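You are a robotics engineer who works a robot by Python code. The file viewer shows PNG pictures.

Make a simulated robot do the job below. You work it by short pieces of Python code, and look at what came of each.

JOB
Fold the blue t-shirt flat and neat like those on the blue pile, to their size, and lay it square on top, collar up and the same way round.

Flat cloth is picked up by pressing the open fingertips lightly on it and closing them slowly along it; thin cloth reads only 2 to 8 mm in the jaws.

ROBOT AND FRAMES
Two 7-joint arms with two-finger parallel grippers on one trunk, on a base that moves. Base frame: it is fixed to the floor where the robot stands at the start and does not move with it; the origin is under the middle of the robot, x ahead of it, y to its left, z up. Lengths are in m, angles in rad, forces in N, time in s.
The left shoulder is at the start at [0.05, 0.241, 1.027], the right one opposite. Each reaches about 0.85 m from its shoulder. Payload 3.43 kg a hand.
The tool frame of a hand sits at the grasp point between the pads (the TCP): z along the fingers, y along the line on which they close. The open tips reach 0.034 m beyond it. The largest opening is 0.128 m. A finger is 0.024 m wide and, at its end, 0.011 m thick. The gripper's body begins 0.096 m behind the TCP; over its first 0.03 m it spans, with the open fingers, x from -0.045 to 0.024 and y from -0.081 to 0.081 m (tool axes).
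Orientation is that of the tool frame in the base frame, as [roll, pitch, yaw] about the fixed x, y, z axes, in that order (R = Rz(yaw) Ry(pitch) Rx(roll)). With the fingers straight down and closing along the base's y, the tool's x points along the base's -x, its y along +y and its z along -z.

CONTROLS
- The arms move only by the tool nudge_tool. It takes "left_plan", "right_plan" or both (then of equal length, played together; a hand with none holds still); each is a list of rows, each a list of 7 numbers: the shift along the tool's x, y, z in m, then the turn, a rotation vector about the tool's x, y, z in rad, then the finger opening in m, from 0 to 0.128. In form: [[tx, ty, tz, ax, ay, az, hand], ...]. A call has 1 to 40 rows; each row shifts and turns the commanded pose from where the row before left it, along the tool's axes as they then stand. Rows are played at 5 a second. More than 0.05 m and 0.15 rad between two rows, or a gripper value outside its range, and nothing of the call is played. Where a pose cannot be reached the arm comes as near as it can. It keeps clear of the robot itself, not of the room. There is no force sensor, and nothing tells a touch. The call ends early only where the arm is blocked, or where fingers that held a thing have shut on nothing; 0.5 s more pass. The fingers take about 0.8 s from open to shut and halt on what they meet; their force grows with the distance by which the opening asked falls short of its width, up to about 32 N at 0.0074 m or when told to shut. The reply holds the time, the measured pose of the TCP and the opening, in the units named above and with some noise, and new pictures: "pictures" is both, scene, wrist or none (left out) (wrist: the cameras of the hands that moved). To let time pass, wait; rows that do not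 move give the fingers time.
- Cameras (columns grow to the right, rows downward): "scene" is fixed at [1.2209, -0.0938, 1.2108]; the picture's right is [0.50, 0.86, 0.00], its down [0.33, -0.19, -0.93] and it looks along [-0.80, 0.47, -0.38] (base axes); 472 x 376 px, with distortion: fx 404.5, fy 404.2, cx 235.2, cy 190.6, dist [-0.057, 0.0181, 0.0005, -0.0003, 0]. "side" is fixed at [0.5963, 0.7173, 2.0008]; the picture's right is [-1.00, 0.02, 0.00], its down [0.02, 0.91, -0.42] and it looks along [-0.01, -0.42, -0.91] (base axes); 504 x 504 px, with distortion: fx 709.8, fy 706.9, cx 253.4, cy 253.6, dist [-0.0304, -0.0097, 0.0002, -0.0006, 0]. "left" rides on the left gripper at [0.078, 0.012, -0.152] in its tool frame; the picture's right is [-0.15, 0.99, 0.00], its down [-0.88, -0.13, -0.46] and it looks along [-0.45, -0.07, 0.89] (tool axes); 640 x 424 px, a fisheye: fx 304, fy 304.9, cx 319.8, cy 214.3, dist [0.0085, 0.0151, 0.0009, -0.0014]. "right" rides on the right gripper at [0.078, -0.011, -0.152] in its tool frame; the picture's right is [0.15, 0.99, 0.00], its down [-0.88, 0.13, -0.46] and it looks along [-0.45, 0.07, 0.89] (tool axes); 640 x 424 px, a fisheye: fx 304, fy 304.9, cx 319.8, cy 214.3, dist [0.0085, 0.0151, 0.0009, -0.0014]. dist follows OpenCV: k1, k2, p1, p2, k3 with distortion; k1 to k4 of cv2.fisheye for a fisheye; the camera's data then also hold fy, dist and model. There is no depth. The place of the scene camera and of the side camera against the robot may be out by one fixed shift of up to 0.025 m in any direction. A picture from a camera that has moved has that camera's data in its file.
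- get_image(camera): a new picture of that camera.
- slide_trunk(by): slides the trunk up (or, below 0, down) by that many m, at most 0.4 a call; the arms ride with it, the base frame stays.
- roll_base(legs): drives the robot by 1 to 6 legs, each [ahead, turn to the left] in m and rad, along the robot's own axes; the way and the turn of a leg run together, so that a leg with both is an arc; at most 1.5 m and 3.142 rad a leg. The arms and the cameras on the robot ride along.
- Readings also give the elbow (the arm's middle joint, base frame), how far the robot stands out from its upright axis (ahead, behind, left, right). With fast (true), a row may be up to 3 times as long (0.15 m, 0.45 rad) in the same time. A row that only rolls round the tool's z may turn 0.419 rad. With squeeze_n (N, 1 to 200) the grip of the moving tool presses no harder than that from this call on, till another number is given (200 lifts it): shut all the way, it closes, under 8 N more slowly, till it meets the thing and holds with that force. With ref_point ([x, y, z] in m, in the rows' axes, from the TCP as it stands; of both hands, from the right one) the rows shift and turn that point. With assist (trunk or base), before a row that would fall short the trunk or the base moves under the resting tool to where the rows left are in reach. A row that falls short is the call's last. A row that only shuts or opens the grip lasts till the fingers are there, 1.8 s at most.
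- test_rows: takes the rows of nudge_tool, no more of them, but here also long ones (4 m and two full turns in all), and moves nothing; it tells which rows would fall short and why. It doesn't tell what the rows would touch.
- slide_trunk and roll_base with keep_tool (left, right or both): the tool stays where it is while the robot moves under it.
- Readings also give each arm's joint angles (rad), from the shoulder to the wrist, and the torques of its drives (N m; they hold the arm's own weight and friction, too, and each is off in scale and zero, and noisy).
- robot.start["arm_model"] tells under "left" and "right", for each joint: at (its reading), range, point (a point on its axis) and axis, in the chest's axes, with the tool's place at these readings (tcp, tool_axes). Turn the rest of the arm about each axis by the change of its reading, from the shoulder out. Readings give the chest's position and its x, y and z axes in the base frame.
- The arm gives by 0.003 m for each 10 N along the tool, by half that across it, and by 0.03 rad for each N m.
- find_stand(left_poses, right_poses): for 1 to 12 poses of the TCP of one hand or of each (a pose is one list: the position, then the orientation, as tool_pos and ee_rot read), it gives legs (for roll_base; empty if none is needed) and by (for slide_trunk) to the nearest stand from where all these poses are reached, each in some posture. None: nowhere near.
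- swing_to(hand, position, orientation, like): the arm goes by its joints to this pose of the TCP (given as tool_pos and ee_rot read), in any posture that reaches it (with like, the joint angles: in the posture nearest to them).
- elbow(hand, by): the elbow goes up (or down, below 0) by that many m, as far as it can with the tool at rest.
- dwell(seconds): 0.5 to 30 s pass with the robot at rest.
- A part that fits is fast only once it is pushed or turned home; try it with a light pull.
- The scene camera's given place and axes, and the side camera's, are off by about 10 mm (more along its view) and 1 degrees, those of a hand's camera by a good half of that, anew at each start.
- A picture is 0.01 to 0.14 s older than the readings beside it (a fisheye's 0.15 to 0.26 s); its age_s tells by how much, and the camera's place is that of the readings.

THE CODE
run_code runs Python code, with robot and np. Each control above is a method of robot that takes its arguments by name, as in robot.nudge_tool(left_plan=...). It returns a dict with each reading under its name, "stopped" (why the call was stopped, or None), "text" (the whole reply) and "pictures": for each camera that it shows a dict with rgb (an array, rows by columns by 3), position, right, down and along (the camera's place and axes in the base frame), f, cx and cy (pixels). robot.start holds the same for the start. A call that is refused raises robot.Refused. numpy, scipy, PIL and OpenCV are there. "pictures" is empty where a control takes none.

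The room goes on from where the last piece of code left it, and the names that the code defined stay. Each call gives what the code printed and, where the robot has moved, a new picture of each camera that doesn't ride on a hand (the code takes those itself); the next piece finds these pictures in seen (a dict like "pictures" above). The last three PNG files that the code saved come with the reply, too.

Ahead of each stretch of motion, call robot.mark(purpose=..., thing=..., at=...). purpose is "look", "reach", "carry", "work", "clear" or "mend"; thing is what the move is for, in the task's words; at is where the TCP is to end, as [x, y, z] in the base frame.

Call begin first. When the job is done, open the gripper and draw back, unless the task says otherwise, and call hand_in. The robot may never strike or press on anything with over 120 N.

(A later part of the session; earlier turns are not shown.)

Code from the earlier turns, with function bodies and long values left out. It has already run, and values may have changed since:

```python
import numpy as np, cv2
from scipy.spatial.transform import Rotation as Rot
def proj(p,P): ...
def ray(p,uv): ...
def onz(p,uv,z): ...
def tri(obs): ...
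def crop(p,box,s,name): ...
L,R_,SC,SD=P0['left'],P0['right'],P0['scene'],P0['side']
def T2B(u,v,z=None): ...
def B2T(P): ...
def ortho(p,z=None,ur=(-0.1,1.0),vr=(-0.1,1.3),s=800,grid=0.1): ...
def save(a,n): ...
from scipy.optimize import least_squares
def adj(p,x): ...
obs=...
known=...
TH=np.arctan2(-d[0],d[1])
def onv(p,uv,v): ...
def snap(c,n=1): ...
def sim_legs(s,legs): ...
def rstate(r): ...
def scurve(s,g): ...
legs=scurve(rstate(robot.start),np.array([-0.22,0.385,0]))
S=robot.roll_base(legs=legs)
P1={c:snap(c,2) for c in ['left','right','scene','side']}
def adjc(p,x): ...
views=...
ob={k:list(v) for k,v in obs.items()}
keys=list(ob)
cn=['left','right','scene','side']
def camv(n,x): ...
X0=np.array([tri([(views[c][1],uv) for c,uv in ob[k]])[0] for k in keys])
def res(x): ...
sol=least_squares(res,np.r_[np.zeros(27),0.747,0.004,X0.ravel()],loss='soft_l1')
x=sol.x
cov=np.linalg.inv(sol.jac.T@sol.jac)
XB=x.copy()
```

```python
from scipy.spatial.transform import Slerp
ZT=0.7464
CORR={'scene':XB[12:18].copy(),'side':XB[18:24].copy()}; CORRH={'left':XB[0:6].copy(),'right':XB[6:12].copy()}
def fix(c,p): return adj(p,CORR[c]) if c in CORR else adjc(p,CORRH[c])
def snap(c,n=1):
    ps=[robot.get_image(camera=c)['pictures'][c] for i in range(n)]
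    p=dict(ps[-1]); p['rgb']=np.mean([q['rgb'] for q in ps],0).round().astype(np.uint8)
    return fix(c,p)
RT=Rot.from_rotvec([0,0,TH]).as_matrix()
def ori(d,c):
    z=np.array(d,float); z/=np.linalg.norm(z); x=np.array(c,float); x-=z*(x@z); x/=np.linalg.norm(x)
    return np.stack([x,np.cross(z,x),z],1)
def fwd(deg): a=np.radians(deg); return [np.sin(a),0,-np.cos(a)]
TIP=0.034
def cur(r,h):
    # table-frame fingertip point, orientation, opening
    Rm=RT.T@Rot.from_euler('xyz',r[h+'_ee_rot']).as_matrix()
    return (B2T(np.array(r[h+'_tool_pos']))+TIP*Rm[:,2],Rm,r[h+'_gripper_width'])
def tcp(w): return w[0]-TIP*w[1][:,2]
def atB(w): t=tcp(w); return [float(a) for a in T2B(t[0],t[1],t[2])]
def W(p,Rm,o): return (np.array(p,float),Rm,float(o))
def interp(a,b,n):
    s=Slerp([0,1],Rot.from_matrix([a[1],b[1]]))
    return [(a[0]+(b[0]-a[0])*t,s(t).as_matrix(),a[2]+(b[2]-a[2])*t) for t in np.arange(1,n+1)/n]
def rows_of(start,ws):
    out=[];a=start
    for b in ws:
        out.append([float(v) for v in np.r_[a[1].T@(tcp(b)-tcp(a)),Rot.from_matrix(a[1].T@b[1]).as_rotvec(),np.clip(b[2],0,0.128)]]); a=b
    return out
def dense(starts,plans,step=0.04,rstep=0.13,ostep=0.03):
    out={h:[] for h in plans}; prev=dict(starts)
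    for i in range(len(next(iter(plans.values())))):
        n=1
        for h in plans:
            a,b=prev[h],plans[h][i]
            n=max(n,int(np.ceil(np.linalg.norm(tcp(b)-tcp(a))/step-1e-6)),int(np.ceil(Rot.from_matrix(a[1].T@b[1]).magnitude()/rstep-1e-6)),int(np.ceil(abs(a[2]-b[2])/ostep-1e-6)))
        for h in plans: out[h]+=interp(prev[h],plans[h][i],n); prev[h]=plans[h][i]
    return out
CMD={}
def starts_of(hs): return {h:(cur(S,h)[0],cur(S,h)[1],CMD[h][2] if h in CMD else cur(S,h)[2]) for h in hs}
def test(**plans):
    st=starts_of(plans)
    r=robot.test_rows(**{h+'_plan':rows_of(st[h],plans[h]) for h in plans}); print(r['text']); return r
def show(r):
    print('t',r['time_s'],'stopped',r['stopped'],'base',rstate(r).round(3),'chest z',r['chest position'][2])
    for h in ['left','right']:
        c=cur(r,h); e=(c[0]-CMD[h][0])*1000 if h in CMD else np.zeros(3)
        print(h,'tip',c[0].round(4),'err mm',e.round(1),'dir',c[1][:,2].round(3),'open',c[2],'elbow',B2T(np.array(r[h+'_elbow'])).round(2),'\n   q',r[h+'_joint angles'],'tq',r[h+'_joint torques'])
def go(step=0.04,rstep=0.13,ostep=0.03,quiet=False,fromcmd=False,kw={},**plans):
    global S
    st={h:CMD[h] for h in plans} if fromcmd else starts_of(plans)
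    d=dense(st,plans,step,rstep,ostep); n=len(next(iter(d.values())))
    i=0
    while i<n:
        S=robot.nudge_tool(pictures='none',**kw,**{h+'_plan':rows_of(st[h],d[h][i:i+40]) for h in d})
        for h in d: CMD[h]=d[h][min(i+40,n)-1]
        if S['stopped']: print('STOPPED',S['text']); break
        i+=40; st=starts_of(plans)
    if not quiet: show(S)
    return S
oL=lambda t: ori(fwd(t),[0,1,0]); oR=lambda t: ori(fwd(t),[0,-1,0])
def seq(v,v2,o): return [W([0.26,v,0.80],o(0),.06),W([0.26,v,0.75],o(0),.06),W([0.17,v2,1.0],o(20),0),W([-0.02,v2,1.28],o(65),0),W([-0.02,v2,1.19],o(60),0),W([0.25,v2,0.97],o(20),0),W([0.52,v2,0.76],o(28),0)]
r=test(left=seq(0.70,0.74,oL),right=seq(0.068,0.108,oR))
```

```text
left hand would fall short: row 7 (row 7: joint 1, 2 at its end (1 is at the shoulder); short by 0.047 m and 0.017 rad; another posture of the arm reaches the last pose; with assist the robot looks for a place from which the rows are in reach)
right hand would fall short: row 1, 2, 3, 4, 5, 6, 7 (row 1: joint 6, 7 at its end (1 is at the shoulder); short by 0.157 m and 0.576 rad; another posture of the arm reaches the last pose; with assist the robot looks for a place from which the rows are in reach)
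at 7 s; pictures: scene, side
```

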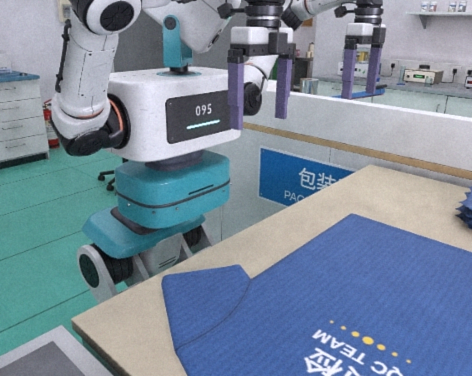

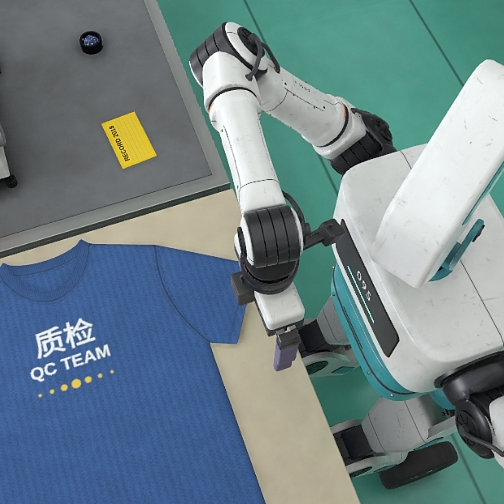

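```python
AM=robot.start['arm_model']
def rodr(a,t):
    K=np.array([[0,-a[2],a[1]],[a[2],0,-a[0]],[-a[1],a[0],0]]); return np.eye(3)+np.sin(t)*K+(1-np.cos(t))*K@K
MD={h:dict(at=np.array(AM[h]['at']),pt=np.array(AM[h]['point']),ax=np.array([np.array(a)/np.linalg.norm(a) for a in AM[h]['axis']]),tcp=np.array(AM[h]['tcp']),R=Rot.from_matrix(np.array(AM[h]['tool_axes']).T).as_matrix(),rng=np.array(AM[h]['range'])) for h in ['left','right']}
def fk(h,q):
    m=MD[h]; Rm=np.eye(3); t=np.zeros(3); P=[];A=[]
    for i in range(7):
        P.append(Rm@m['pt'][i]+t); A.append(Rm@m['ax'][i])
        Ri=rodr(m['ax'][i],q[i]-m['at'][i]); t=t+Rm@(m['pt'][i]-Ri@m['pt'][i]); Rm=Rm@Ri
    p=Rm@m['tcp']+t; P=np.array(P);A=np.array(A)
    J=np.vstack([np.cross(A,p-P).T,A.T])
    return p,Rm@m['R'],J,P
def tochest(w,st):
    u,v,hd,z=st; Rz=rodr([0,0,1],hd)
    return Rz.T@(tcp(w)-[u,v,z]),Rz.T@w[1]
def ik(h,pR,q0,it=60,k=0.15):
    m=MD[h]; lo,hi=m['rng'].T; mid=(lo+hi)/2; hr=(hi-lo)/2; q=np.array(q0,float)
    for i in range(it):
        p,Rm,J,P=fk(h,q); e=np.r_[pR[0]-p,0.3*Rot.from_matrix(pR[1]@Rm.T).as_rotvec()]
        J=J.copy(); J[3:]*=0.3
        Ji=J.T@np.linalg.inv(J@J.T+1e-4*np.eye(6))
        s=(q-mid)/hr; g=-k*s**7*(1 if i<it-6 else 0)
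        dq=Ji@e+(np.eye(7)-Ji@J)@g; dq*=min(1,0.3/max(np.abs(dq).max(),1e-9))
        q=np.clip(q+dq,lo,hi)
    p,Rm,J,P=fk(h,q); e=np.r_[pR[0]-p,0.3*Rot.from_matrix(pR[1]@Rm.T).as_rotvec()]
    return q,np.linalg.norm(e),np.minimum(q-lo,hi-q).min(),P
def track(h,ws,st,q0,pr=False):
    q=q0; worst=0; mg=9; Q=[]
    for j,w in enumerate(ws):
        for wi in ([w] if j==0 else interp(ws[j-1],w,4)):
            q,e,m,P=ik(h,tochest(wi,st),q,it=14); worst=max(worst,e); mg=min(mg,m)
        Q.append(q)
        if pr: print('  ',q.round(2),'e %.3f m %.2f'%(e,m),'elbow',(rodr([0,0,1],st[2])@P[3]+[st[0],st[1],st[3]]).round(2))
    return worst,mg,Q
def fams(h,w,st,n=40,seed=0):
    rs=np.random.RandomState(seed); lo,hi=MD[h]['rng'].T; out=[]
    for i in range(n):
        q,e,m,P=ik(h,tochest(w,st),lo+(hi-lo)*rs.rand(7),it=120,k=0.4)
        if e<1e-3 and not any(np.abs(q-o).max()<0.7 for o in out): out.append(q)
    return out
def stand(r): return np.r_[rstate(r),r['chest position'][2]]
st=stand(S); print(st)
for h in ['left','right']:
    print(h,fk(h,np.array(S[h+'_joint angles']))[0],tochest(cur(S,h),st)[0])
for dz in [0,0.1]:
  s2=st+[0,0,0,dz]
  for h,ws in [('left',seq(0.70,0.74,oL)),('right',seq(0.068,0.108,oR)),('left',seq(0.70,0.74,oR)),('right',seq(0.068,0.108,oL))]:
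    print(dz,h,'camera side',ws[0][1][:,0].round(1))
    for q in fams(h,ws[0],s2,n=25):
        w_,m_,Q=track(h,ws,s2,q); print('   ',q.round(2),'worst %.3f margin %.2f'%(w_,m_),'elbow',fk(h,q)[3][3].round(2))
```

```text
[-2.24421388e-01  3.88352769e-01  9.27528371e-04  1.02670000e+00]
left [0.32124832 0.39550272 0.05889035] [0.32380682 0.3950771  0.0591    ]
right [0.30500687 0.0029477  0.04471102] [0.30691978 0.00261324 0.0443    ]
0 left camera side [0. 1. 0.]
    [-0.84  2.39  0.63  1.65 -1.06  1.19  2.12] worst 0.115 margin 0.00 elbow [0.24 0.44 0.14]
    [ 1.83  0.96 -1.79  1.65 -1.42  1.55  2.25] worst 0.071 margin 0.00 elbow [0.24 0.48 0.05]
    [ 1.8   0.96 -1.74  1.65  1.7  -1.57 -0.89] worst 0.073 margin 0.00 elbow [0.24 0.48 0.04]
    [-0.88  2.35  0.7   1.65  2.04 -1.23 -1.  ] worst 0.117 margin 0.00 elbow [0.23 0.45 0.13]
0 right camera side [ 0. -1.  0.]
    [-0.83  2.37  0.61  1.65 -1.05  1.19  2.1 ] worst 0.135 margin 0.00 elbow [ 0.23 -0.45  0.14]
    [ 1.83  0.98 -1.79  1.65 -1.43  1.56  2.23] worst 0.053 margin 0.00 elbow [ 0.23 -0.49  0.04]
    [ 1.8   0.98 -1.74  1.65  1.7  -1.58 -0.91] worst 0.053 margin 0.00 elbow [ 0.23 -0.49  0.04]
    [-0.86  2.34  0.68  1.65  2.04 -1.23 -1.02] worst 0.136 margin 0.00 elbow [ 0.23 -0.46  0.13]
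0 left camera side [ 0. -1.  0.]
    [ 1.82  0.96 -1.77  1.65 -1.43  1.56 -0.89] worst 0.073 margin 0.00 elbow [0.24 0.48 0.04]
    [ 1.81  0.96 -1.76  1.65  1.71 -1.57  2.25] worst 0.071 margin 0.00 elbow [0.24 0.48 0.04]
    [ 2.27 -0.4   2.45  1.65  0.89  1.08 -2.35] worst 0.166 margin 0.00 elbow [0.28 0.13 0.17]
    [-0.86  2.36  0.68  1.65  2.05 -1.22  2.14] worst 0.117 margin 0.00 elbow [0.23 0.45 0.14]
0 right camera side [0. 1. 0.]
    [ 1.82  0.98 -1.77  1.65 -1.43  1.57 -0.91] worst 0.053 margin 0.00 elbow [ 0.23 -0.49  0.04]
    [ 1.81  0.98 -1.76  1.65  1.7  -1.57  2.23] worst 0.053 margin 0.00 elbow [ 0.23 -0.49  0.04]
    [ 2.26 -0.39  2.42  1.65  0.9   1.08 -2.38] worst 0.252 margin 0.00 elbow [ 0.29 -0.14  0.17]
    [-0.85  2.35  0.66  1.65  2.05 -1.22  2.12] worst 0.136 margin 0.00 elbow [ 0.23 -0.45  0.14]
0.1 left camera side [0. 1. 0.]
    [ 1.5   0.96 -1.64  1.65 -1.62  1.44  2.26] worst 0.065 margin 0.00 elbow [ 0.24  0.48 -0.02]
    [ 1.47  0.96 -1.61  1.65  1.51 -1.45 -0.88] worst 0.066 margin 0.00 elbow [ 0.24  0.48 -0.02]
    [-1.02  2.45  0.54  1.65 -1.11  0.94  2.15] worst 0.021 margin 0.00 elbow [0.27 0.43 0.11]
0.1 right camera side [ 0. -1.  0.]
    [ 1.49  0.98 -1.64  1.64 -1.62  1.44  2.23] worst 0.054 margin 0.00 elbow [ 0.24 -0.49 -0.02]
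    [ 1.47  0.98 -1.61  1.64  1.51 -1.45 -0.91] worst 0.054 margin 0.00 elbow [ 0.24 -0.49 -0.02]
    [ 2.01 -0.4   2.4   1.64 -2.01 -0.95 -2.49] worst 0.281 margin 0.00 elbow [ 0.32 -0.13  0.11]
    [-1.01  2.43  0.52  1.64 -1.1   0.94  2.12] worst 0.220 margin 0.00 elbow [ 0.26 -0.43  0.11]
0.1 left camera side [ 0. -1.  0.]
    [ 1.51  0.96 -1.66  1.65 -1.62  1.43 -0.88] worst 0.066 margin 0.00 elbow [ 0.24  0.48 -0.01]
    [ 1.46  0.97 -1.6   1.65  1.5  -1.46  2.26] worst 0.065 margin 0.00 elbow [ 0.24  0.48 -0.02]
    [-1.04  2.43  0.57  1.65  2.   -0.96  2.16] worst 0.021 margin 0.00 elbow [0.27 0.44 0.11]
0.1 right camera side [0. 1. 0.]
    [ 1.5   0.98 -1.65  1.64 -1.62  1.43 -0.91] worst 0.054 margin 0.00 elbow [ 0.24 -0.49 -0.01]
    [ 1.45  0.98 -1.59  1.64  1.5  -1.46  2.23] worst 0.055 margin 0.00 elbow [ 0.24 -0.49 -0.02]
    [-1.03  2.41  0.55  1.64  2.01 -0.96  2.14] worst 0.220 margin 0.00 elbow [ 0.26 -0.44  0.11]
at 7 s; pictures: none, as the robot has not moved
```

```python
qL=np.array([1.8,0.96,-1.74,1.65,1.7,-1.57,-0.89]); qR=np.array([1.82,0.98,-1.77,1.65,-1.43,1.57,-0.91])
for dz in [0,0.1]:
    print(dz); track('left',seq(0.70,0.74,oL),st+[0,0,0,dz],qL,True); print(); track('right',seq(0.068,0.108,oL),st+[0,0,0,dz],qR,True)
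```

```text
0
   [ 1.8   0.96 -1.74  1.65  1.7  -1.57 -0.89] e 0.000 m 0.43 elbow [0.01 0.87 1.07]
   [ 1.68  0.97 -1.74  1.66  1.62 -1.49 -0.88] e 0.000 m 0.52 elbow [0.02 0.87 1.04]
   [ 2.27  1.3  -1.53  2.03  1.83 -1.86 -0.81] e 0.000 m 0.14 elbow [-0.1   0.92  1.09]
   [ 2.97  1.17 -1.15  1.87  1.98 -2.01 -0.7 ] e 0.070 m 0.00 elbow [-0.16  0.91  1.16]
   [ 2.96  1.36 -1.08  2.13  2.16 -2.01 -0.58] e 0.073 m 0.00 elbow [-0.17  0.93  1.11]
   [ 2.12  1.18 -1.59  1.84  1.69 -1.71 -0.9 ] e 0.000 m 0.30 elbow [-0.06  0.91  1.1 ]
   [ 1.54  0.57 -1.62  0.78  1.48 -1.03 -1.33] e 0.000 m 0.75 elbow [0.1  0.78 1.02]

   [ 1.82  0.98 -1.77  1.65 -1.43  1.57 -0.91] e 0.000 m 0.44 elbow [ 0.01 -0.1   1.07]
   [ 1.7   0.99 -1.77  1.66 -1.51  1.48 -0.91] e 0.000 m 0.53 elbow [ 0.01 -0.1   1.05]
   [ 2.31  1.13 -1.57  2.09 -1.25  1.79 -0.58] e 0.000 m 0.22 elbow [-0.06 -0.13  1.13]
   [ 2.97  1.01 -1.14  1.93 -1.09  2.01 -0.46] e 0.053 m 0.00 elbow [-0.15 -0.1   1.21]
   [ 2.97  1.16 -1.09  2.2  -0.9   2.01 -0.3 ] e 0.032 m 0.00 elbow [-0.16 -0.13  1.17]
   [ 2.17  1.03 -1.64  1.9  -1.41  1.66 -0.7 ] e 0.000 m 0.35 elbow [-0.03 -0.11  1.12]
   [ 1.57  0.5  -1.7   0.88 -1.69  1.03 -1.13] e 0.000 m 0.84 elbow [0.11 0.02 1.02]
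0.1
   [ 1.6   0.96 -1.79  1.65  1.57 -1.38 -0.88] e 0.000 m 0.63 elbow [0.02 0.87 1.13]
   [ 1.42  0.94 -1.7   1.6   1.47 -1.32 -0.89] e 0.000 m 0.68 elbow [0.02 0.87 1.09]
   [ 1.88  1.46 -1.4   2.23  1.65 -1.67 -0.79] e 0.000 m 0.28 elbow [-0.12  0.94  1.15]
   [ 2.77  1.42 -0.81  2.23  2.16 -2.01 -0.57] e 0.065 m 0.00 elbow [-0.16  0.93  1.19]
   [ 2.14  1.94 -0.35  2.47  2.3  -1.87 -0.82] e 0.000 m 0.05 elbow [-0.27  0.92  1.09]
   [ 1.46  1.26 -1.12  2.    1.45 -1.64 -0.86] e 0.000 m 0.36 elbow [-0.06  0.92  1.12]
   [ 1.26  0.48 -1.28  0.63  1.22 -0.95 -1.42] e 0.000 m 0.59 elbow [0.1  0.76 1.05]

   [ 1.62  0.97 -1.81  1.64 -1.56  1.37 -0.9 ] e 0.000 m 0.64 elbow [ 0.02 -0.1   1.13]
   [ 1.45  0.95 -1.73  1.6  -1.65  1.31 -0.91] e 0.000 m 0.70 elbow [ 0.02 -0.09  1.1 ]
   [ 1.95  1.26 -1.48  2.3  -1.48  1.66 -0.52] e 0.000 m 0.21 elbow [-0.07 -0.14  1.17]
   [ 2.92  1.2  -0.96  2.3  -0.9   2.01 -0.26] e 0.028 m 0.00 elbow [-0.16 -0.14  1.25]
   [ 2.7   1.33 -0.7   2.51 -0.7   2.01 -0.13] e 0.018 m 0.00 elbow [-0.15 -0.15  1.21]
   [ 1.78  1.12 -1.49  2.06 -1.64  1.56 -0.63] e 0.000 m 0.44 elbow [-0.02 -0.12  1.16]
   [ 1.36  0.43 -1.59  0.74 -1.81  0.89 -1.17] e 0.000 m 0.71 elbow [0.11 0.04 1.06]
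at 7 s; pictures: none, as the robot has not moved
```

```python
def best(h,w,st,q0):
    q,e,m,P=ik(h,tochest(w,st),q0,it=80,k=0.3); return q,e,m
for dz in [0,0.1,0.2]:
  for z in [1.28,1.19]:
    s=''
    for t in [0,20,40,60,75,90,105]:
        qa,ea,ma=best('left',W([-0.02,0.73,z],oL(t),0),st+[0,0,0,dz],np.array([2.3,1.3,-1.3,2.0,1.8,-1.8,-0.8]))
        qb,eb,mb=best('right',W([-0.02,0.098,z],oL(t),0),st+[0,0,0,dz],np.array([2.3,1.1,-1.3,2.0,-1.2,1.8,-0.6]))
        s+=' | %d: %.2f %.2f'%(t,ma if ea<1e-3 else -ea,mb if eb<1e-3 else -eb)
    print(dz,z,s)
for dz in [0,0.1,0.2]:
  for u in [0.48,0.52]:
    s=''
    for t in [10,20,25,30,40,50]:
        qa,ea,ma=best('left',W([u,0.73,0.76],oL(t),0),st+[0,0,0,dz],qL)
        qb,eb,mb=best('right',W([u,0.098,0.76],oL(t),0),st+[0,0,0,dz],qR)
        s+=' | %d: %.2f %.2f'%(t,ma if ea<1e-3 else -ea,mb if eb<1e-3 else -eb)
    print(dz,u,s)
```

```text
0 1.28  | 0: -0.23 -0.21 | 20: -0.17 -0.15 | 40: -0.13 -0.11 | 60: -0.08 -0.07 | 75: -0.04 -0.03 | 90: -0.00 -0.01 | 105: 0.03 -0.01
0 1.19  | 0: -0.17 -0.13 | 20: -0.13 -0.09 | 40: -0.10 -0.07 | 60: -0.07 -0.04 | 75: -0.03 -0.02 | 90: -0.00 -0.03 | 105: -0.09 -0.13
0.1 1.28  | 0: -0.17 -0.12 | 20: -0.13 -0.09 | 40: -0.10 -0.06 | 60: -0.07 -0.04 | 75: -0.03 -0.02 | 90: -0.02 -0.04 | 105: -0.10 -0.14
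0.1 1.19  | 0: -0.12 -0.07 | 20: -0.10 -0.05 | 40: -0.08 -0.04 | 60: 0.03 -0.02 | 75: -0.04 -0.08 | 90: -0.09 -0.13 | 105: -0.08 -0.13
0.2 1.28  | 0: -0.11 -0.06 | 20: -0.10 -0.05 | 40: -0.08 -0.03 | 60: 0.00 -0.03 | 75: -0.05 -0.09 | 90: -0.10 -0.13 | 105: -0.09 -0.12
0.2 1.19  | 0: -0.07 -0.01 | 20: 0.07 -0.00 | 40: -0.04 -0.07 | 60: -0.09 -0.13 | 75: -0.09 -0.14 | 90: -0.09 -0.11 | 105: -0.18 -0.16
0 0.48  | 10: -0.00 0.26 | 20: 0.75 0.79 | 25: 0.83 0.87 | 30: 0.91 0.95 | 40: 1.07 0.75 | 50: 0.99 0.43
0 0.52  | 10: -0.04 -0.04 | 20: 0.18 0.41 | 25: 0.63 0.71 | 30: 0.84 0.90 | 40: 1.10 0.84 | 50: 1.18 0.52
0.1 0.48  | 10: -0.01 -0.01 | 20: 0.71 0.79 | 25: 0.89 0.95 | 30: 1.03 0.90 | 40: 1.17 0.60 | 50: 1.15 0.19
0.1 0.52  | 10: -0.05 -0.05 | 20: -0.01 -0.00 | 25: 0.45 0.56 | 30: 0.70 0.77 | 40: 0.97 0.75 | 50: 1.11 0.32
0.2 0.48  | 10: -0.04 -0.03 | 20: 0.24 0.43 | 25: 0.59 0.67 | 30: 0.76 0.83 | 40: 0.95 0.50 | 50: 1.04 0.00
0.2 0.52  | 10: -0.08 -0.08 | 20: -0.05 -0.04 | 25: -0.03 -0.02 | 30: -0.00 0.31 | 40: 0.61 0.70 | 50: 0.76 0.15
at 7 s; pictures: none, as the robot has not moved
```

```python
wl=W([0.26,0.70,0.83],oL(0),.06); wr=W([0.26,0.068,0.83],oL(0),.06)
q1,e,m=best('left',wl,st,qL); print(q1.round(2),e,m)
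q0=np.array(S['left_joint angles'])
for t in np.linspace(0,1,7):
    p,Rm,J,P=fk('left',q0+(q1-q0)*t); print((p+[st[0],st[1],st[3]]).round(2),Rm[:,2].round(2),(P[3]+[st[0],st[1],st[3]]).round(2))
test(right=[wr,W([0.26,0.068,0.75],oL(0),.06)])
for dz in [0,0.1]:
  for u in [0.12,0.17,0.22]:
    s=''
    for t in [20,30,45,60,75,90]:
        qa,ea,ma=best('left',W([u,0.72,1.29],oL(t),0),st+[0,0,0,dz],np.array([2.3,1.3,-1.3,2.0,1.8,-1.8,-0.8]))
        qb,eb,mb=best('right',W([u,0.088,1.29],oL(t),0),st+[0,0,0,dz],np.array([2.3,1.1,-1.3,2.0,-1.2,1.8,-0.6]))
        s+=' | %d: %.2f %.2f'%(t,ma if ea<1e-3 else -ea,mb if eb<1e-3 else -eb)
    print(dz,u,s)
```

```text
[ 1.89  0.95 -1.78  1.64  1.76 -1.61 -0.9 ] 1.8544382565245893e-16 0.39493864737153617
[0.1  0.78 1.09] [ 0.  0. -1.] [-0.19  0.85  1.25]
[0.08 0.86 1.04] [ 0.09 -0.17 -0.98] [-0.22  0.9   1.18]
[0.1  0.87 0.97] [ 0.12 -0.33 -0.94] [-0.22  0.93  1.1 ]
[0.13 0.84 0.9 ] [ 0.07 -0.43 -0.9 ] [-0.18  0.94  1.04]
[0.18 0.79 0.86] [-0.01 -0.42 -0.91] [-0.11  0.93  1.02]
[0.22 0.73 0.85] [-0.05 -0.27 -0.96] [-0.04  0.91  1.03]
[0.26 0.7  0.86] [ 0.  0. -1.] [0.01 0.87 1.08]
every row is in reach
0 0.12  | 20: -0.06 -0.05 | 30: -0.04 -0.03 | 45: -0.01 -0.01 | 60: 0.03 0.05 | 75: 0.17 0.16 | 90: 0.19 0.16
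0 0.17  | 20: -0.05 -0.04 | 30: -0.02 -0.01 | 45: 0.03 0.05 | 60: 0.13 0.14 | 75: 0.27 0.27 | 90: 0.22 0.19
0 0.22  | 20: -0.07 -0.05 | 30: -0.00 0.02 | 45: 0.11 0.13 | 60: 0.22 0.23 | 75: 0.38 0.37 | 90: 0.29 0.26
0.1 0.12  | 20: -0.03 -0.02 | 30: -0.02 -0.01 | 45: 0.01 0.04 | 60: 0.12 0.13 | 75: 0.09 0.06 | 90: -0.07 -0.09
0.1 0.17  | 20: -0.01 0.00 | 30: 0.02 0.05 | 45: 0.11 0.13 | 60: 0.23 0.23 | 75: 0.13 0.10 | 90: -0.05 -0.07
0.1 0.22  | 20: 0.03 0.06 | 30: 0.10 0.13 | 45: 0.20 0.22 | 60: 0.33 0.33 | 75: 0.21 0.17 | 90: -0.00 -0.02
at 7 s; pictures: scene, side
```

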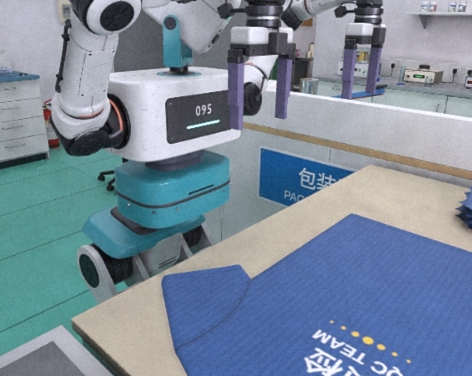

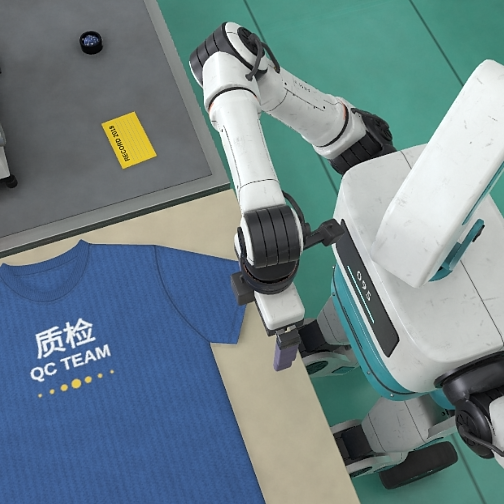

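```python
def swing(h,w,like):
    global S
    S=robot.swing_to(hand=h,position=atB(w),orientation=[float(a) for a in Rot.from_matrix(RT@w[1]).as_euler('xyz')],like=[float(a) for a in like])
    CMD[h]=w; show(S)
robot.mark(purpose='reach',thing='blue t-shirt',at=atB(W([0.26,0.70,0.749],oL(0),.06)))
swing('left',W([0.26,0.70,0.87],oL(0),.128),q1)
go(left=[W([0.26,0.70,0.80],oL(0),.07),W([0.26,0.70,0.772],oL(0),.06)],right=[W([0.26,0.068,0.83],oL(0),.07),W([0.26,0.068,0.772],oL(0),.06)])
def hands(n=2,name='h.png',s=1):
    P={c:snap(c,n) for c in ['left','right']}
    a=np.hstack([P['left']['rgb'],P['right']['rgb']])
    if s!=1: a=cv2.resize(a,None,fx=s,fy=s,interpolation=cv2.INTER_CUBIC)
    save(a,name); return P
P2=hands(3)
save(np.hstack([ortho(P2['left'],z=0.751,ur=(0.1,0.45),vr=(0.5,0.8),s=2000,grid=0.05),ortho(P2['right'],z=0.751,ur=(0.1,0.45),vr=(-0.05,0.25),s=2000,grid=0.05)]),'b.png')
```

```text
t 11.7 stopped None base [-0.224  0.388  0.001] chest z 1.026
left tip [0.2601 0.6998 0.8704] err mm [ 0.1 -0.2  0.4] dir [ 0.    -0.002 -1.   ] open 0.1281 elbow [0.01 0.87 1.11] 
   q [2.028, 0.925, -1.852, 1.604, 1.845, -1.653, -0.916] tq [15.0, -2.89, 4.04, -2.4, -0.05, -0.1, -0.06]
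right tip [0.0822 0.391  1.037 ] err mm [0. 0. 0.] dir [-0.005 -0.002 -1.   ] open 0.1281 elbow [0.03 0.1  1.25] 
   q [2.405, 0.218, -1.574, 1.609, -0.74, 1.702, -1.696] tq [9.04, 1.78, 3.82, -4.07, -0.18, 0.02, -0.08]
t 15.1 stopped None base [-0.224  0.388  0.001] chest z 1.0269
left tip [0.2598 0.7006 0.7719] err mm [-0.2  0.6 -0.1] dir [-0.002  0.002 -1.   ] open 0.0599 elbow [0.02 0.87 1.08] 
   q [1.873, 0.953, -1.936, 1.672, 1.733, -1.442, -0.897] tq [14.49, -1.76, 3.93, -1.38, -0.07, 0.09, -0.06]
right tip [0.2599 0.0679 0.7719] err mm [-0.1 -0.1 -0.1] dir [-0.004 -0.002 -1.   ] open 0.0601 elbow [ 0.01 -0.09  1.1 ] 
   q [2.014, 0.925, -2.14, 1.662, -1.321, 1.353, -0.935] tq [11.6, -3.14, 5.48, -1.5, -0.22, -0.02, -0.12]
at 15 s; pictures: scene, side, h.png, b.png
```

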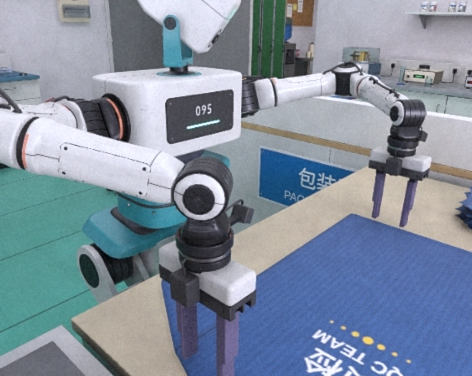

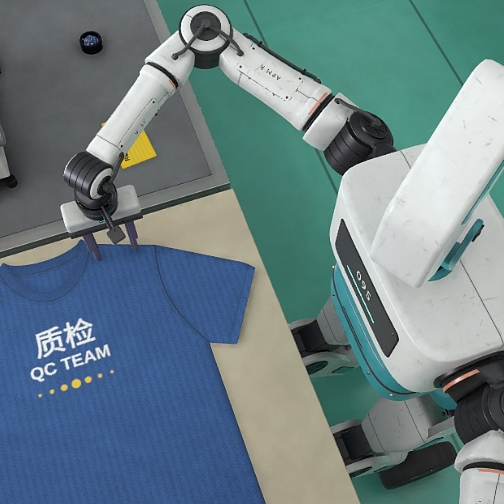

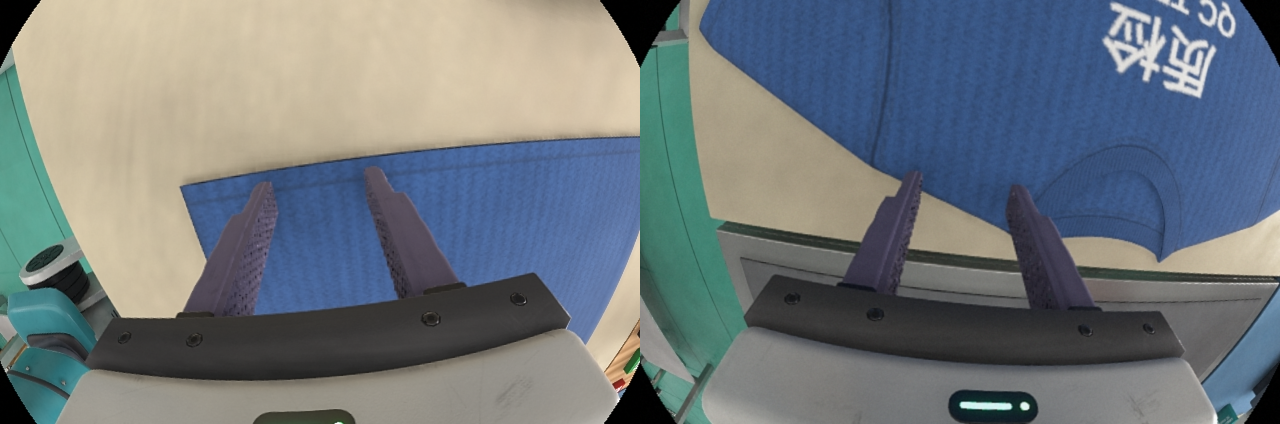

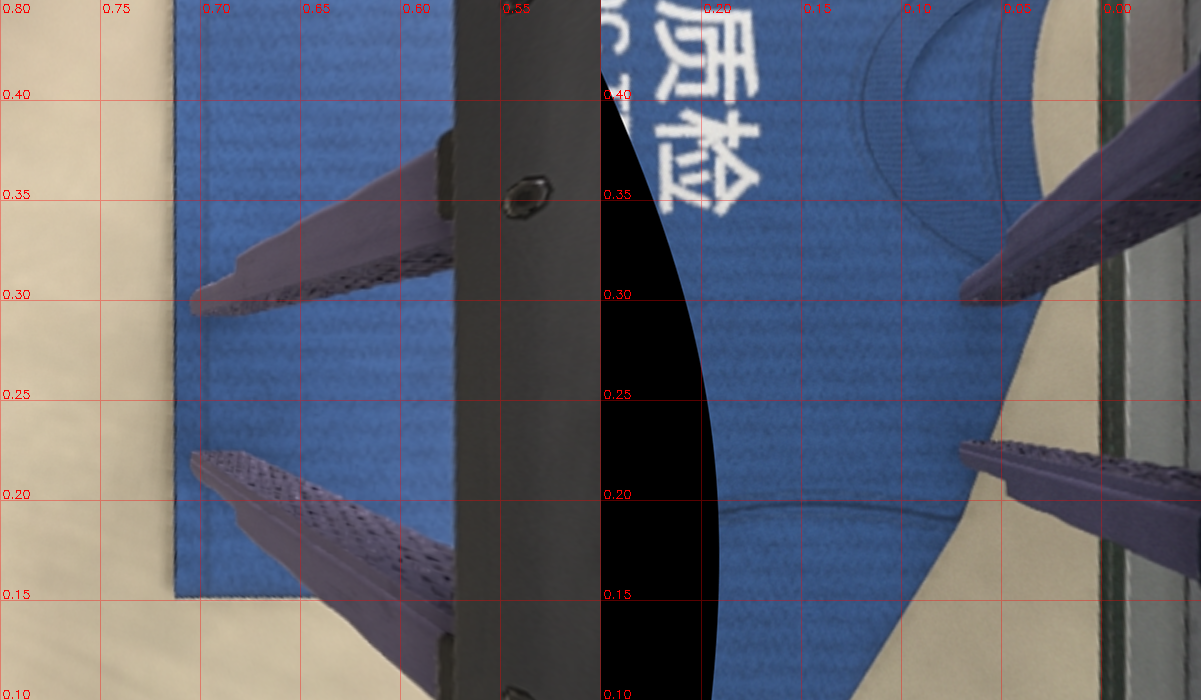

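```python
def force(h,r,r0):
    q=np.array(r[h+'_joint angles']); J=fk(h,q)[2][:3]
    dt=np.array(r[h+'_joint torques'])-np.array(r0[h+'_joint torques'])
    return -np.linalg.lstsq(J.T,dt,rcond=None)[0]
def shift(h,d=(0,0,0),o=None,Rm=None):
    c=CMD[h]; return (c[0]+np.array(d,float),c[1] if Rm is None else Rm,c[2] if o is None else o)
S0=S
go(step=0.008,left=[W([0.26,0.70,0.748],oL(0),.06)],right=[W([0.26,0.070,0.748],oL(0),.06)])
for h in CMD: print(h,force(h,S,S0).round(1))
P3=hands(2)
```

```text
t 16.0 stopped None base [-0.224  0.388  0.001] chest z 1.0272
left tip [0.2607 0.6997 0.7521] err mm [ 0.7 -0.3  4.1] dir [ 0.002  0.002 -1.   ] open 0.0599 elbow [0.02 0.87 1.07] 
   q [1.827, 0.948, -1.941, 1.67, 1.703, -1.4, -0.892] tq [10.84, -2.19, 2.63, -1.54, -0.07, 0.61, -0.06]
right tip [0.26   0.0699 0.7513] err mm [ 0.  -0.1  3.3] dir [ 0.004  0.004 -1.   ] open 0.0601 elbow [ 0.02 -0.09  1.1 ] 
   q [1.97, 0.925, -2.145, 1.667, -1.351, 1.302, -0.927] tq [8.12, -4.05, 3.95, -0.86, 0.16, -0.16, -0.1]
left [-2.9  1.5  9. ]
right [-1.1 -2.6  8.3]
at 16 s; pictures: scene, side, h.png
```

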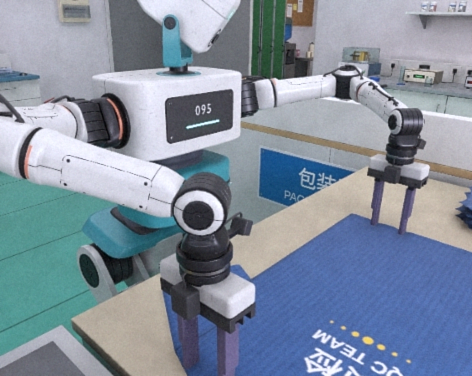

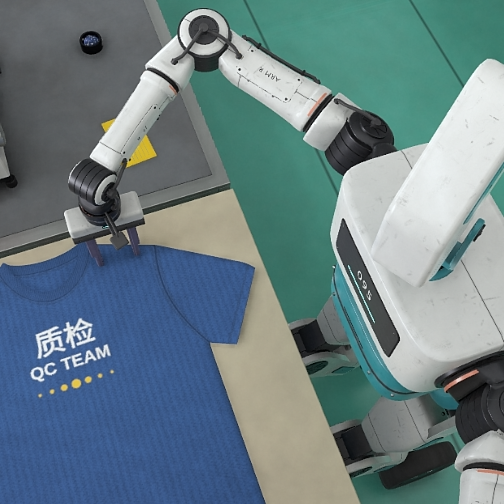

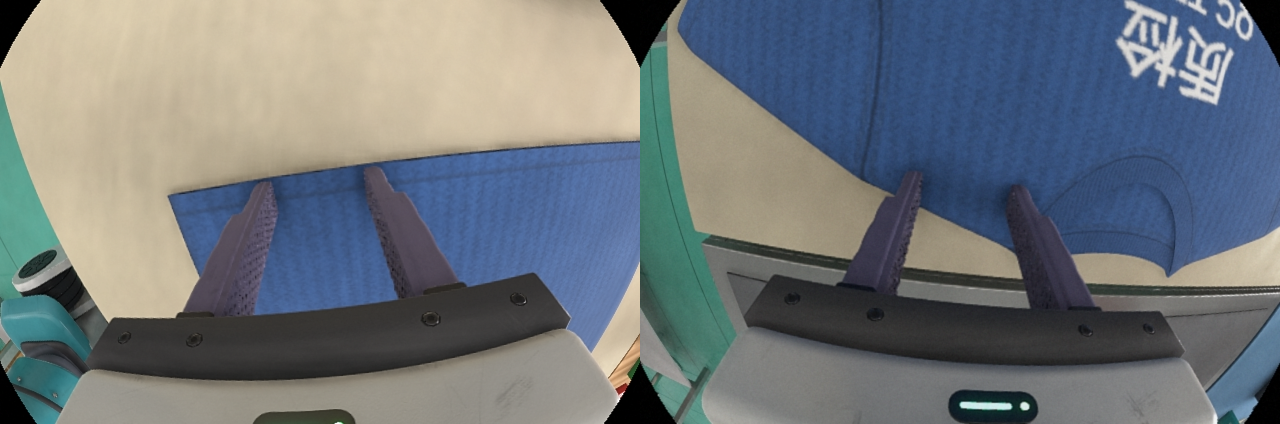

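```python
robot.mark(purpose='reach',thing='blue t-shirt',at=atB(CMD['left']))
go(fromcmd=True,ostep=0.005,left=[shift('left',(0,0,0.001),o=0.0)],right=[shift('right',(0,0,0.0005),o=0.0)])
for h in CMD: print(h,force(h,S,S0).round(1))
P3=hands(2)
```

```text
t 24.5 stopped None base [-0.224  0.388  0.001] chest z 1.0268
left tip [0.2611 0.6992 0.7524] err mm [ 1.1 -0.8  3.4] dir [ 0.009  0.003 -1.   ] open 0.0046 elbow [0.02 0.87 1.07] 
   q [1.829, 0.951, -1.937, 1.679, 1.695, -1.398, -0.881] tq [12.03, -1.39, 2.78, -0.6, 0.12, -0.33, -0.09]
right tip [0.2602 0.0706 0.7513] err mm [0.2 0.6 2.8] dir [ 0.007  0.005 -1.   ] open 0.0055 elbow [ 0.01 -0.09  1.09] 
   q [1.97, 0.929, -2.142, 1.672, -1.354, 1.3, -0.929] tq [8.45, -3.2, 3.3, -1.11, -0.22, 0.08, -0.09]
left [2.2 0.1 3.8]
right [-0.3 -0.2  7.4]
at 25 s; pictures: scene, side, h.png
```

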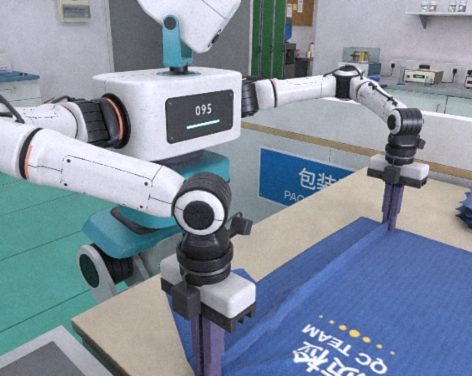

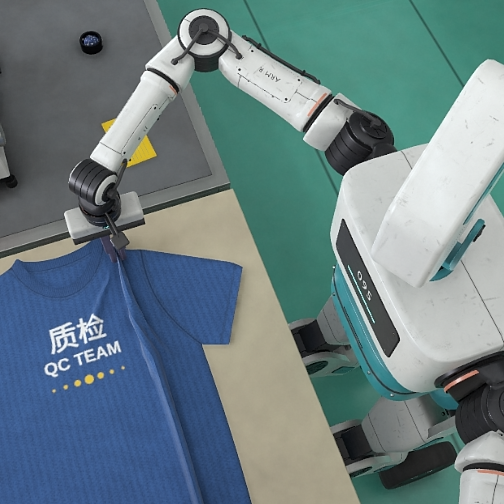

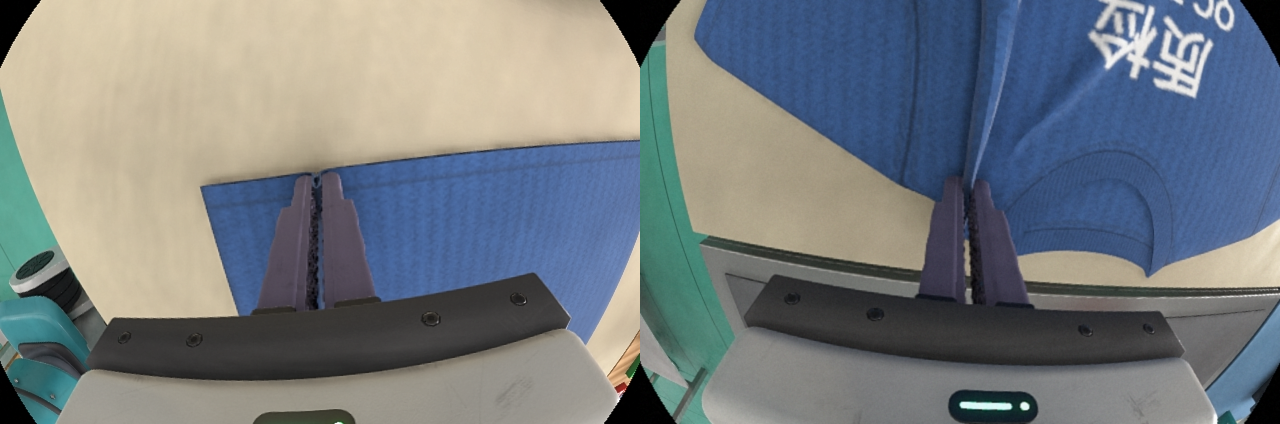

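```python
_go=go
def go(**k):
    k.setdefault('fromcmd',True); return _go(**k)
def both(u,z,t,vl=0.722,vr=0.088,o=0.0): return W([u,vl,z],oL(t),o),W([u,vr,z],oL(t),o)
def go2(ps,**k): return go(left=[p[0] for p in ps],right=[p[1] for p in ps],**k)
robot.mark(purpose='work',thing='blue t-shirt',at=atB(both(0.20,1.29,65)[0]))
go2([both(0.258,0.80,0,0.703,0.070),both(0.23,0.92,10,0.712,0.078),both(0.21,1.06,30)],step=0.025)
P4=hands(2)
```

```text
t 27.8 stopped None base [-0.224  0.388  0.001] chest z 1.0266
left tip [0.2101 0.7212 1.06  ] err mm [ 0.1 -0.8 -0. ] dir [ 0.502  0.002 -0.865] open 0.0046 elbow [-0.09  0.91  1.12] 
   q [2.419, 1.199, -1.599, 1.953, 1.782, -1.782, -0.798] tq [9.05, -4.78, 3.34, -3.98, -0.79, 0.58, -0.01]
right tip [0.2092 0.0877 1.0587] err mm [-0.8 -0.3 -1.3] dir [ 0.502  0.001 -0.865] open 0.0053 elbow [-0.09 -0.12  1.15] 
   q [2.599, 1.122, -1.815, 1.984, -1.29, 1.677, -0.724] tq [6.5, -7.55, 4.23, -3.73, -0.8, -0.29, -0.11]
at 29 s; pictures: scene, side, h.png
```

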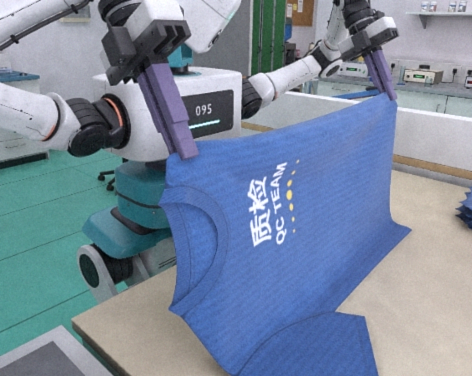

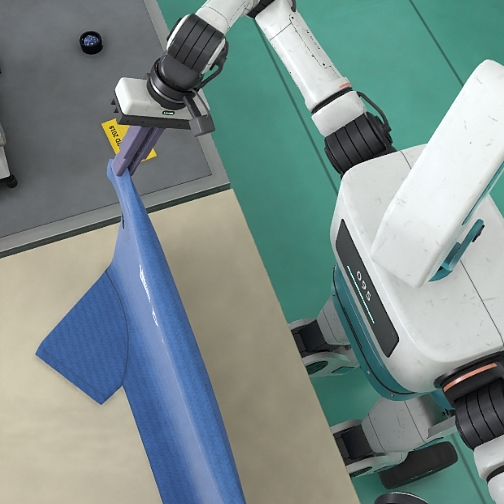

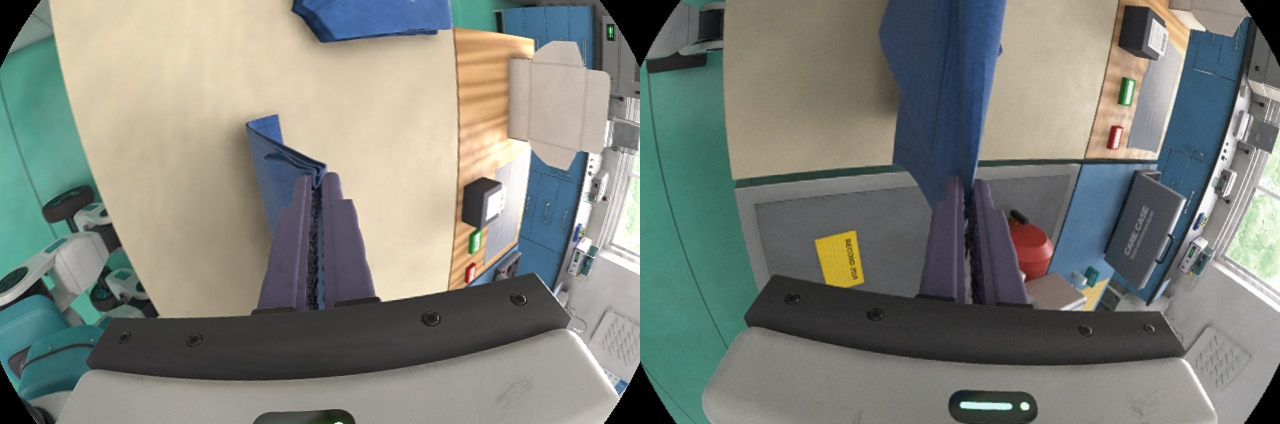

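```python
go2([both(0.20,1.18,52),both(0.19,1.275,68)],step=0.025)
def roll(legs,**k):
    global S
    S=robot.roll_base(legs=[[float(a),float(b)] for a,b in legs],**k)
    for h in list(CMD): c=cur(S,h); CMD[h]=(c[0],c[1],CMD[h][2])
    show(S)
robot.mark(purpose='work',thing='blue t-shirt',at=atB(both(-0.025,1.275,68)[0]))
roll([[-0.215,0]])
P5=hands(2)
```

```text
t 30.9 stopped None base [-0.224  0.388  0.001] chest z 1.0269
left tip [0.1897 0.7211 1.2753] err mm [-0.3 -0.9  0.3] dir [ 0.926  0.001 -0.378] open 0.0046 elbow [-0.11  0.91  1.15] 
   q [2.663, 1.183, -1.368, 1.937, 1.58, -1.695, -0.824] tq [5.4, -5.32, 1.52, -4.5, -1.17, 1.24, -0.05]
right tip [0.1886 0.0875 1.2744] err mm [-1.4 -0.5 -0.6] dir [ 0.93   0.002 -0.368] open 0.0053 elbow [-0.11 -0.12  1.16] 
   q [2.704, 1.126, -1.414, 1.976, -1.553, 1.674, -0.721] tq [4.12, -6.79, 2.28, -3.85, -1.29, -0.7, -0.02]
t 32.9 stopped None base [-0.437  0.39   0.007] chest z 1.0269
left tip [-0.0277  0.7223  1.2747] err mm [0. 0. 0.] dir [ 0.929  0.002 -0.371] open 0.0046 elbow [-0.33  0.91  1.15] 
   q [2.662, 1.19, -1.367, 1.946, 1.578, -1.688, -0.82] tq [5.6, -5.69, 1.61, -4.83, -1.08, 1.11, -0.03]
right tip [-0.027   0.0881  1.2743] err mm [0. 0. 0.] dir [ 0.93   0.006 -0.368] open 0.0053 elbow [-0.33 -0.12  1.16] 
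   q [2.704, 1.127, -1.412, 1.977, -1.552, 1.676, -0.721] tq [4.7, -7.76, 2.47, -4.19, -1.18, -0.56, -0.07]
at 34 s; pictures: scene, side, h.png
```

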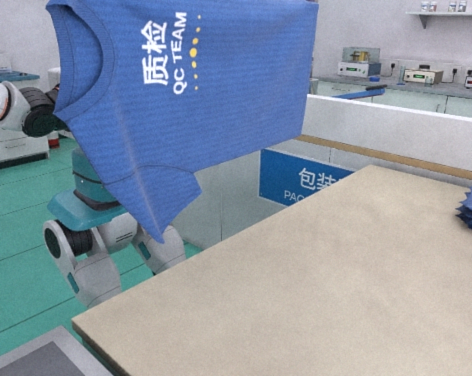

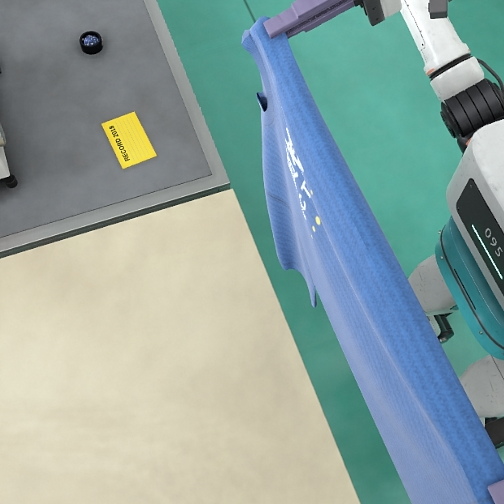

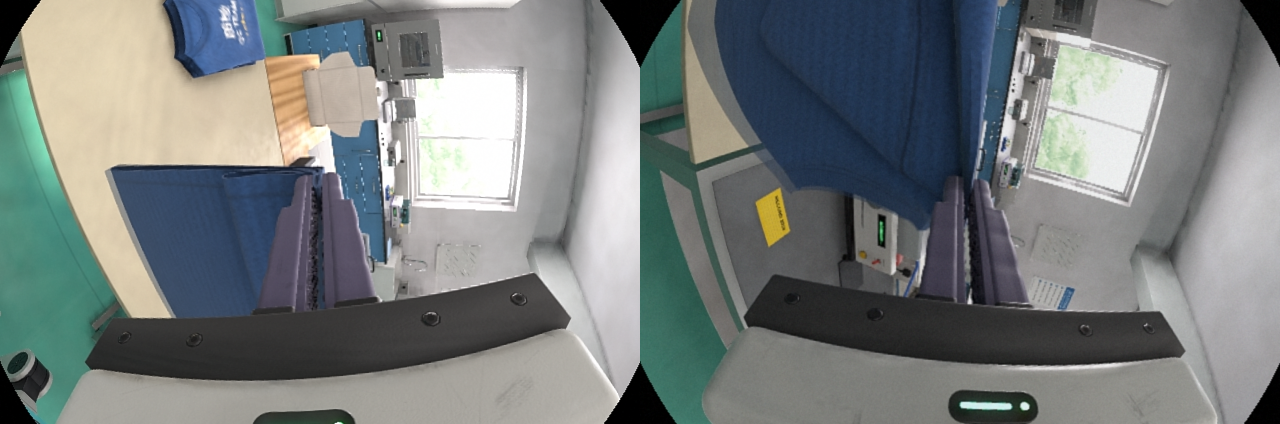

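```python
ims=[]
for i in range(4):
    a=snap('side'); b=snap('scene')
    ims.append(np.vstack([a['rgb'][100:400,180:480],b['rgb'][60:300,40:340]]))
save(np.hstack(ims),'a.png')
crop(b,(30,0,330,300),3,'b.png'); crop(a,(200,0,504,504),2,'c.png')
```

```text
at 39 s; pictures: a.png, b.png, c.png
```

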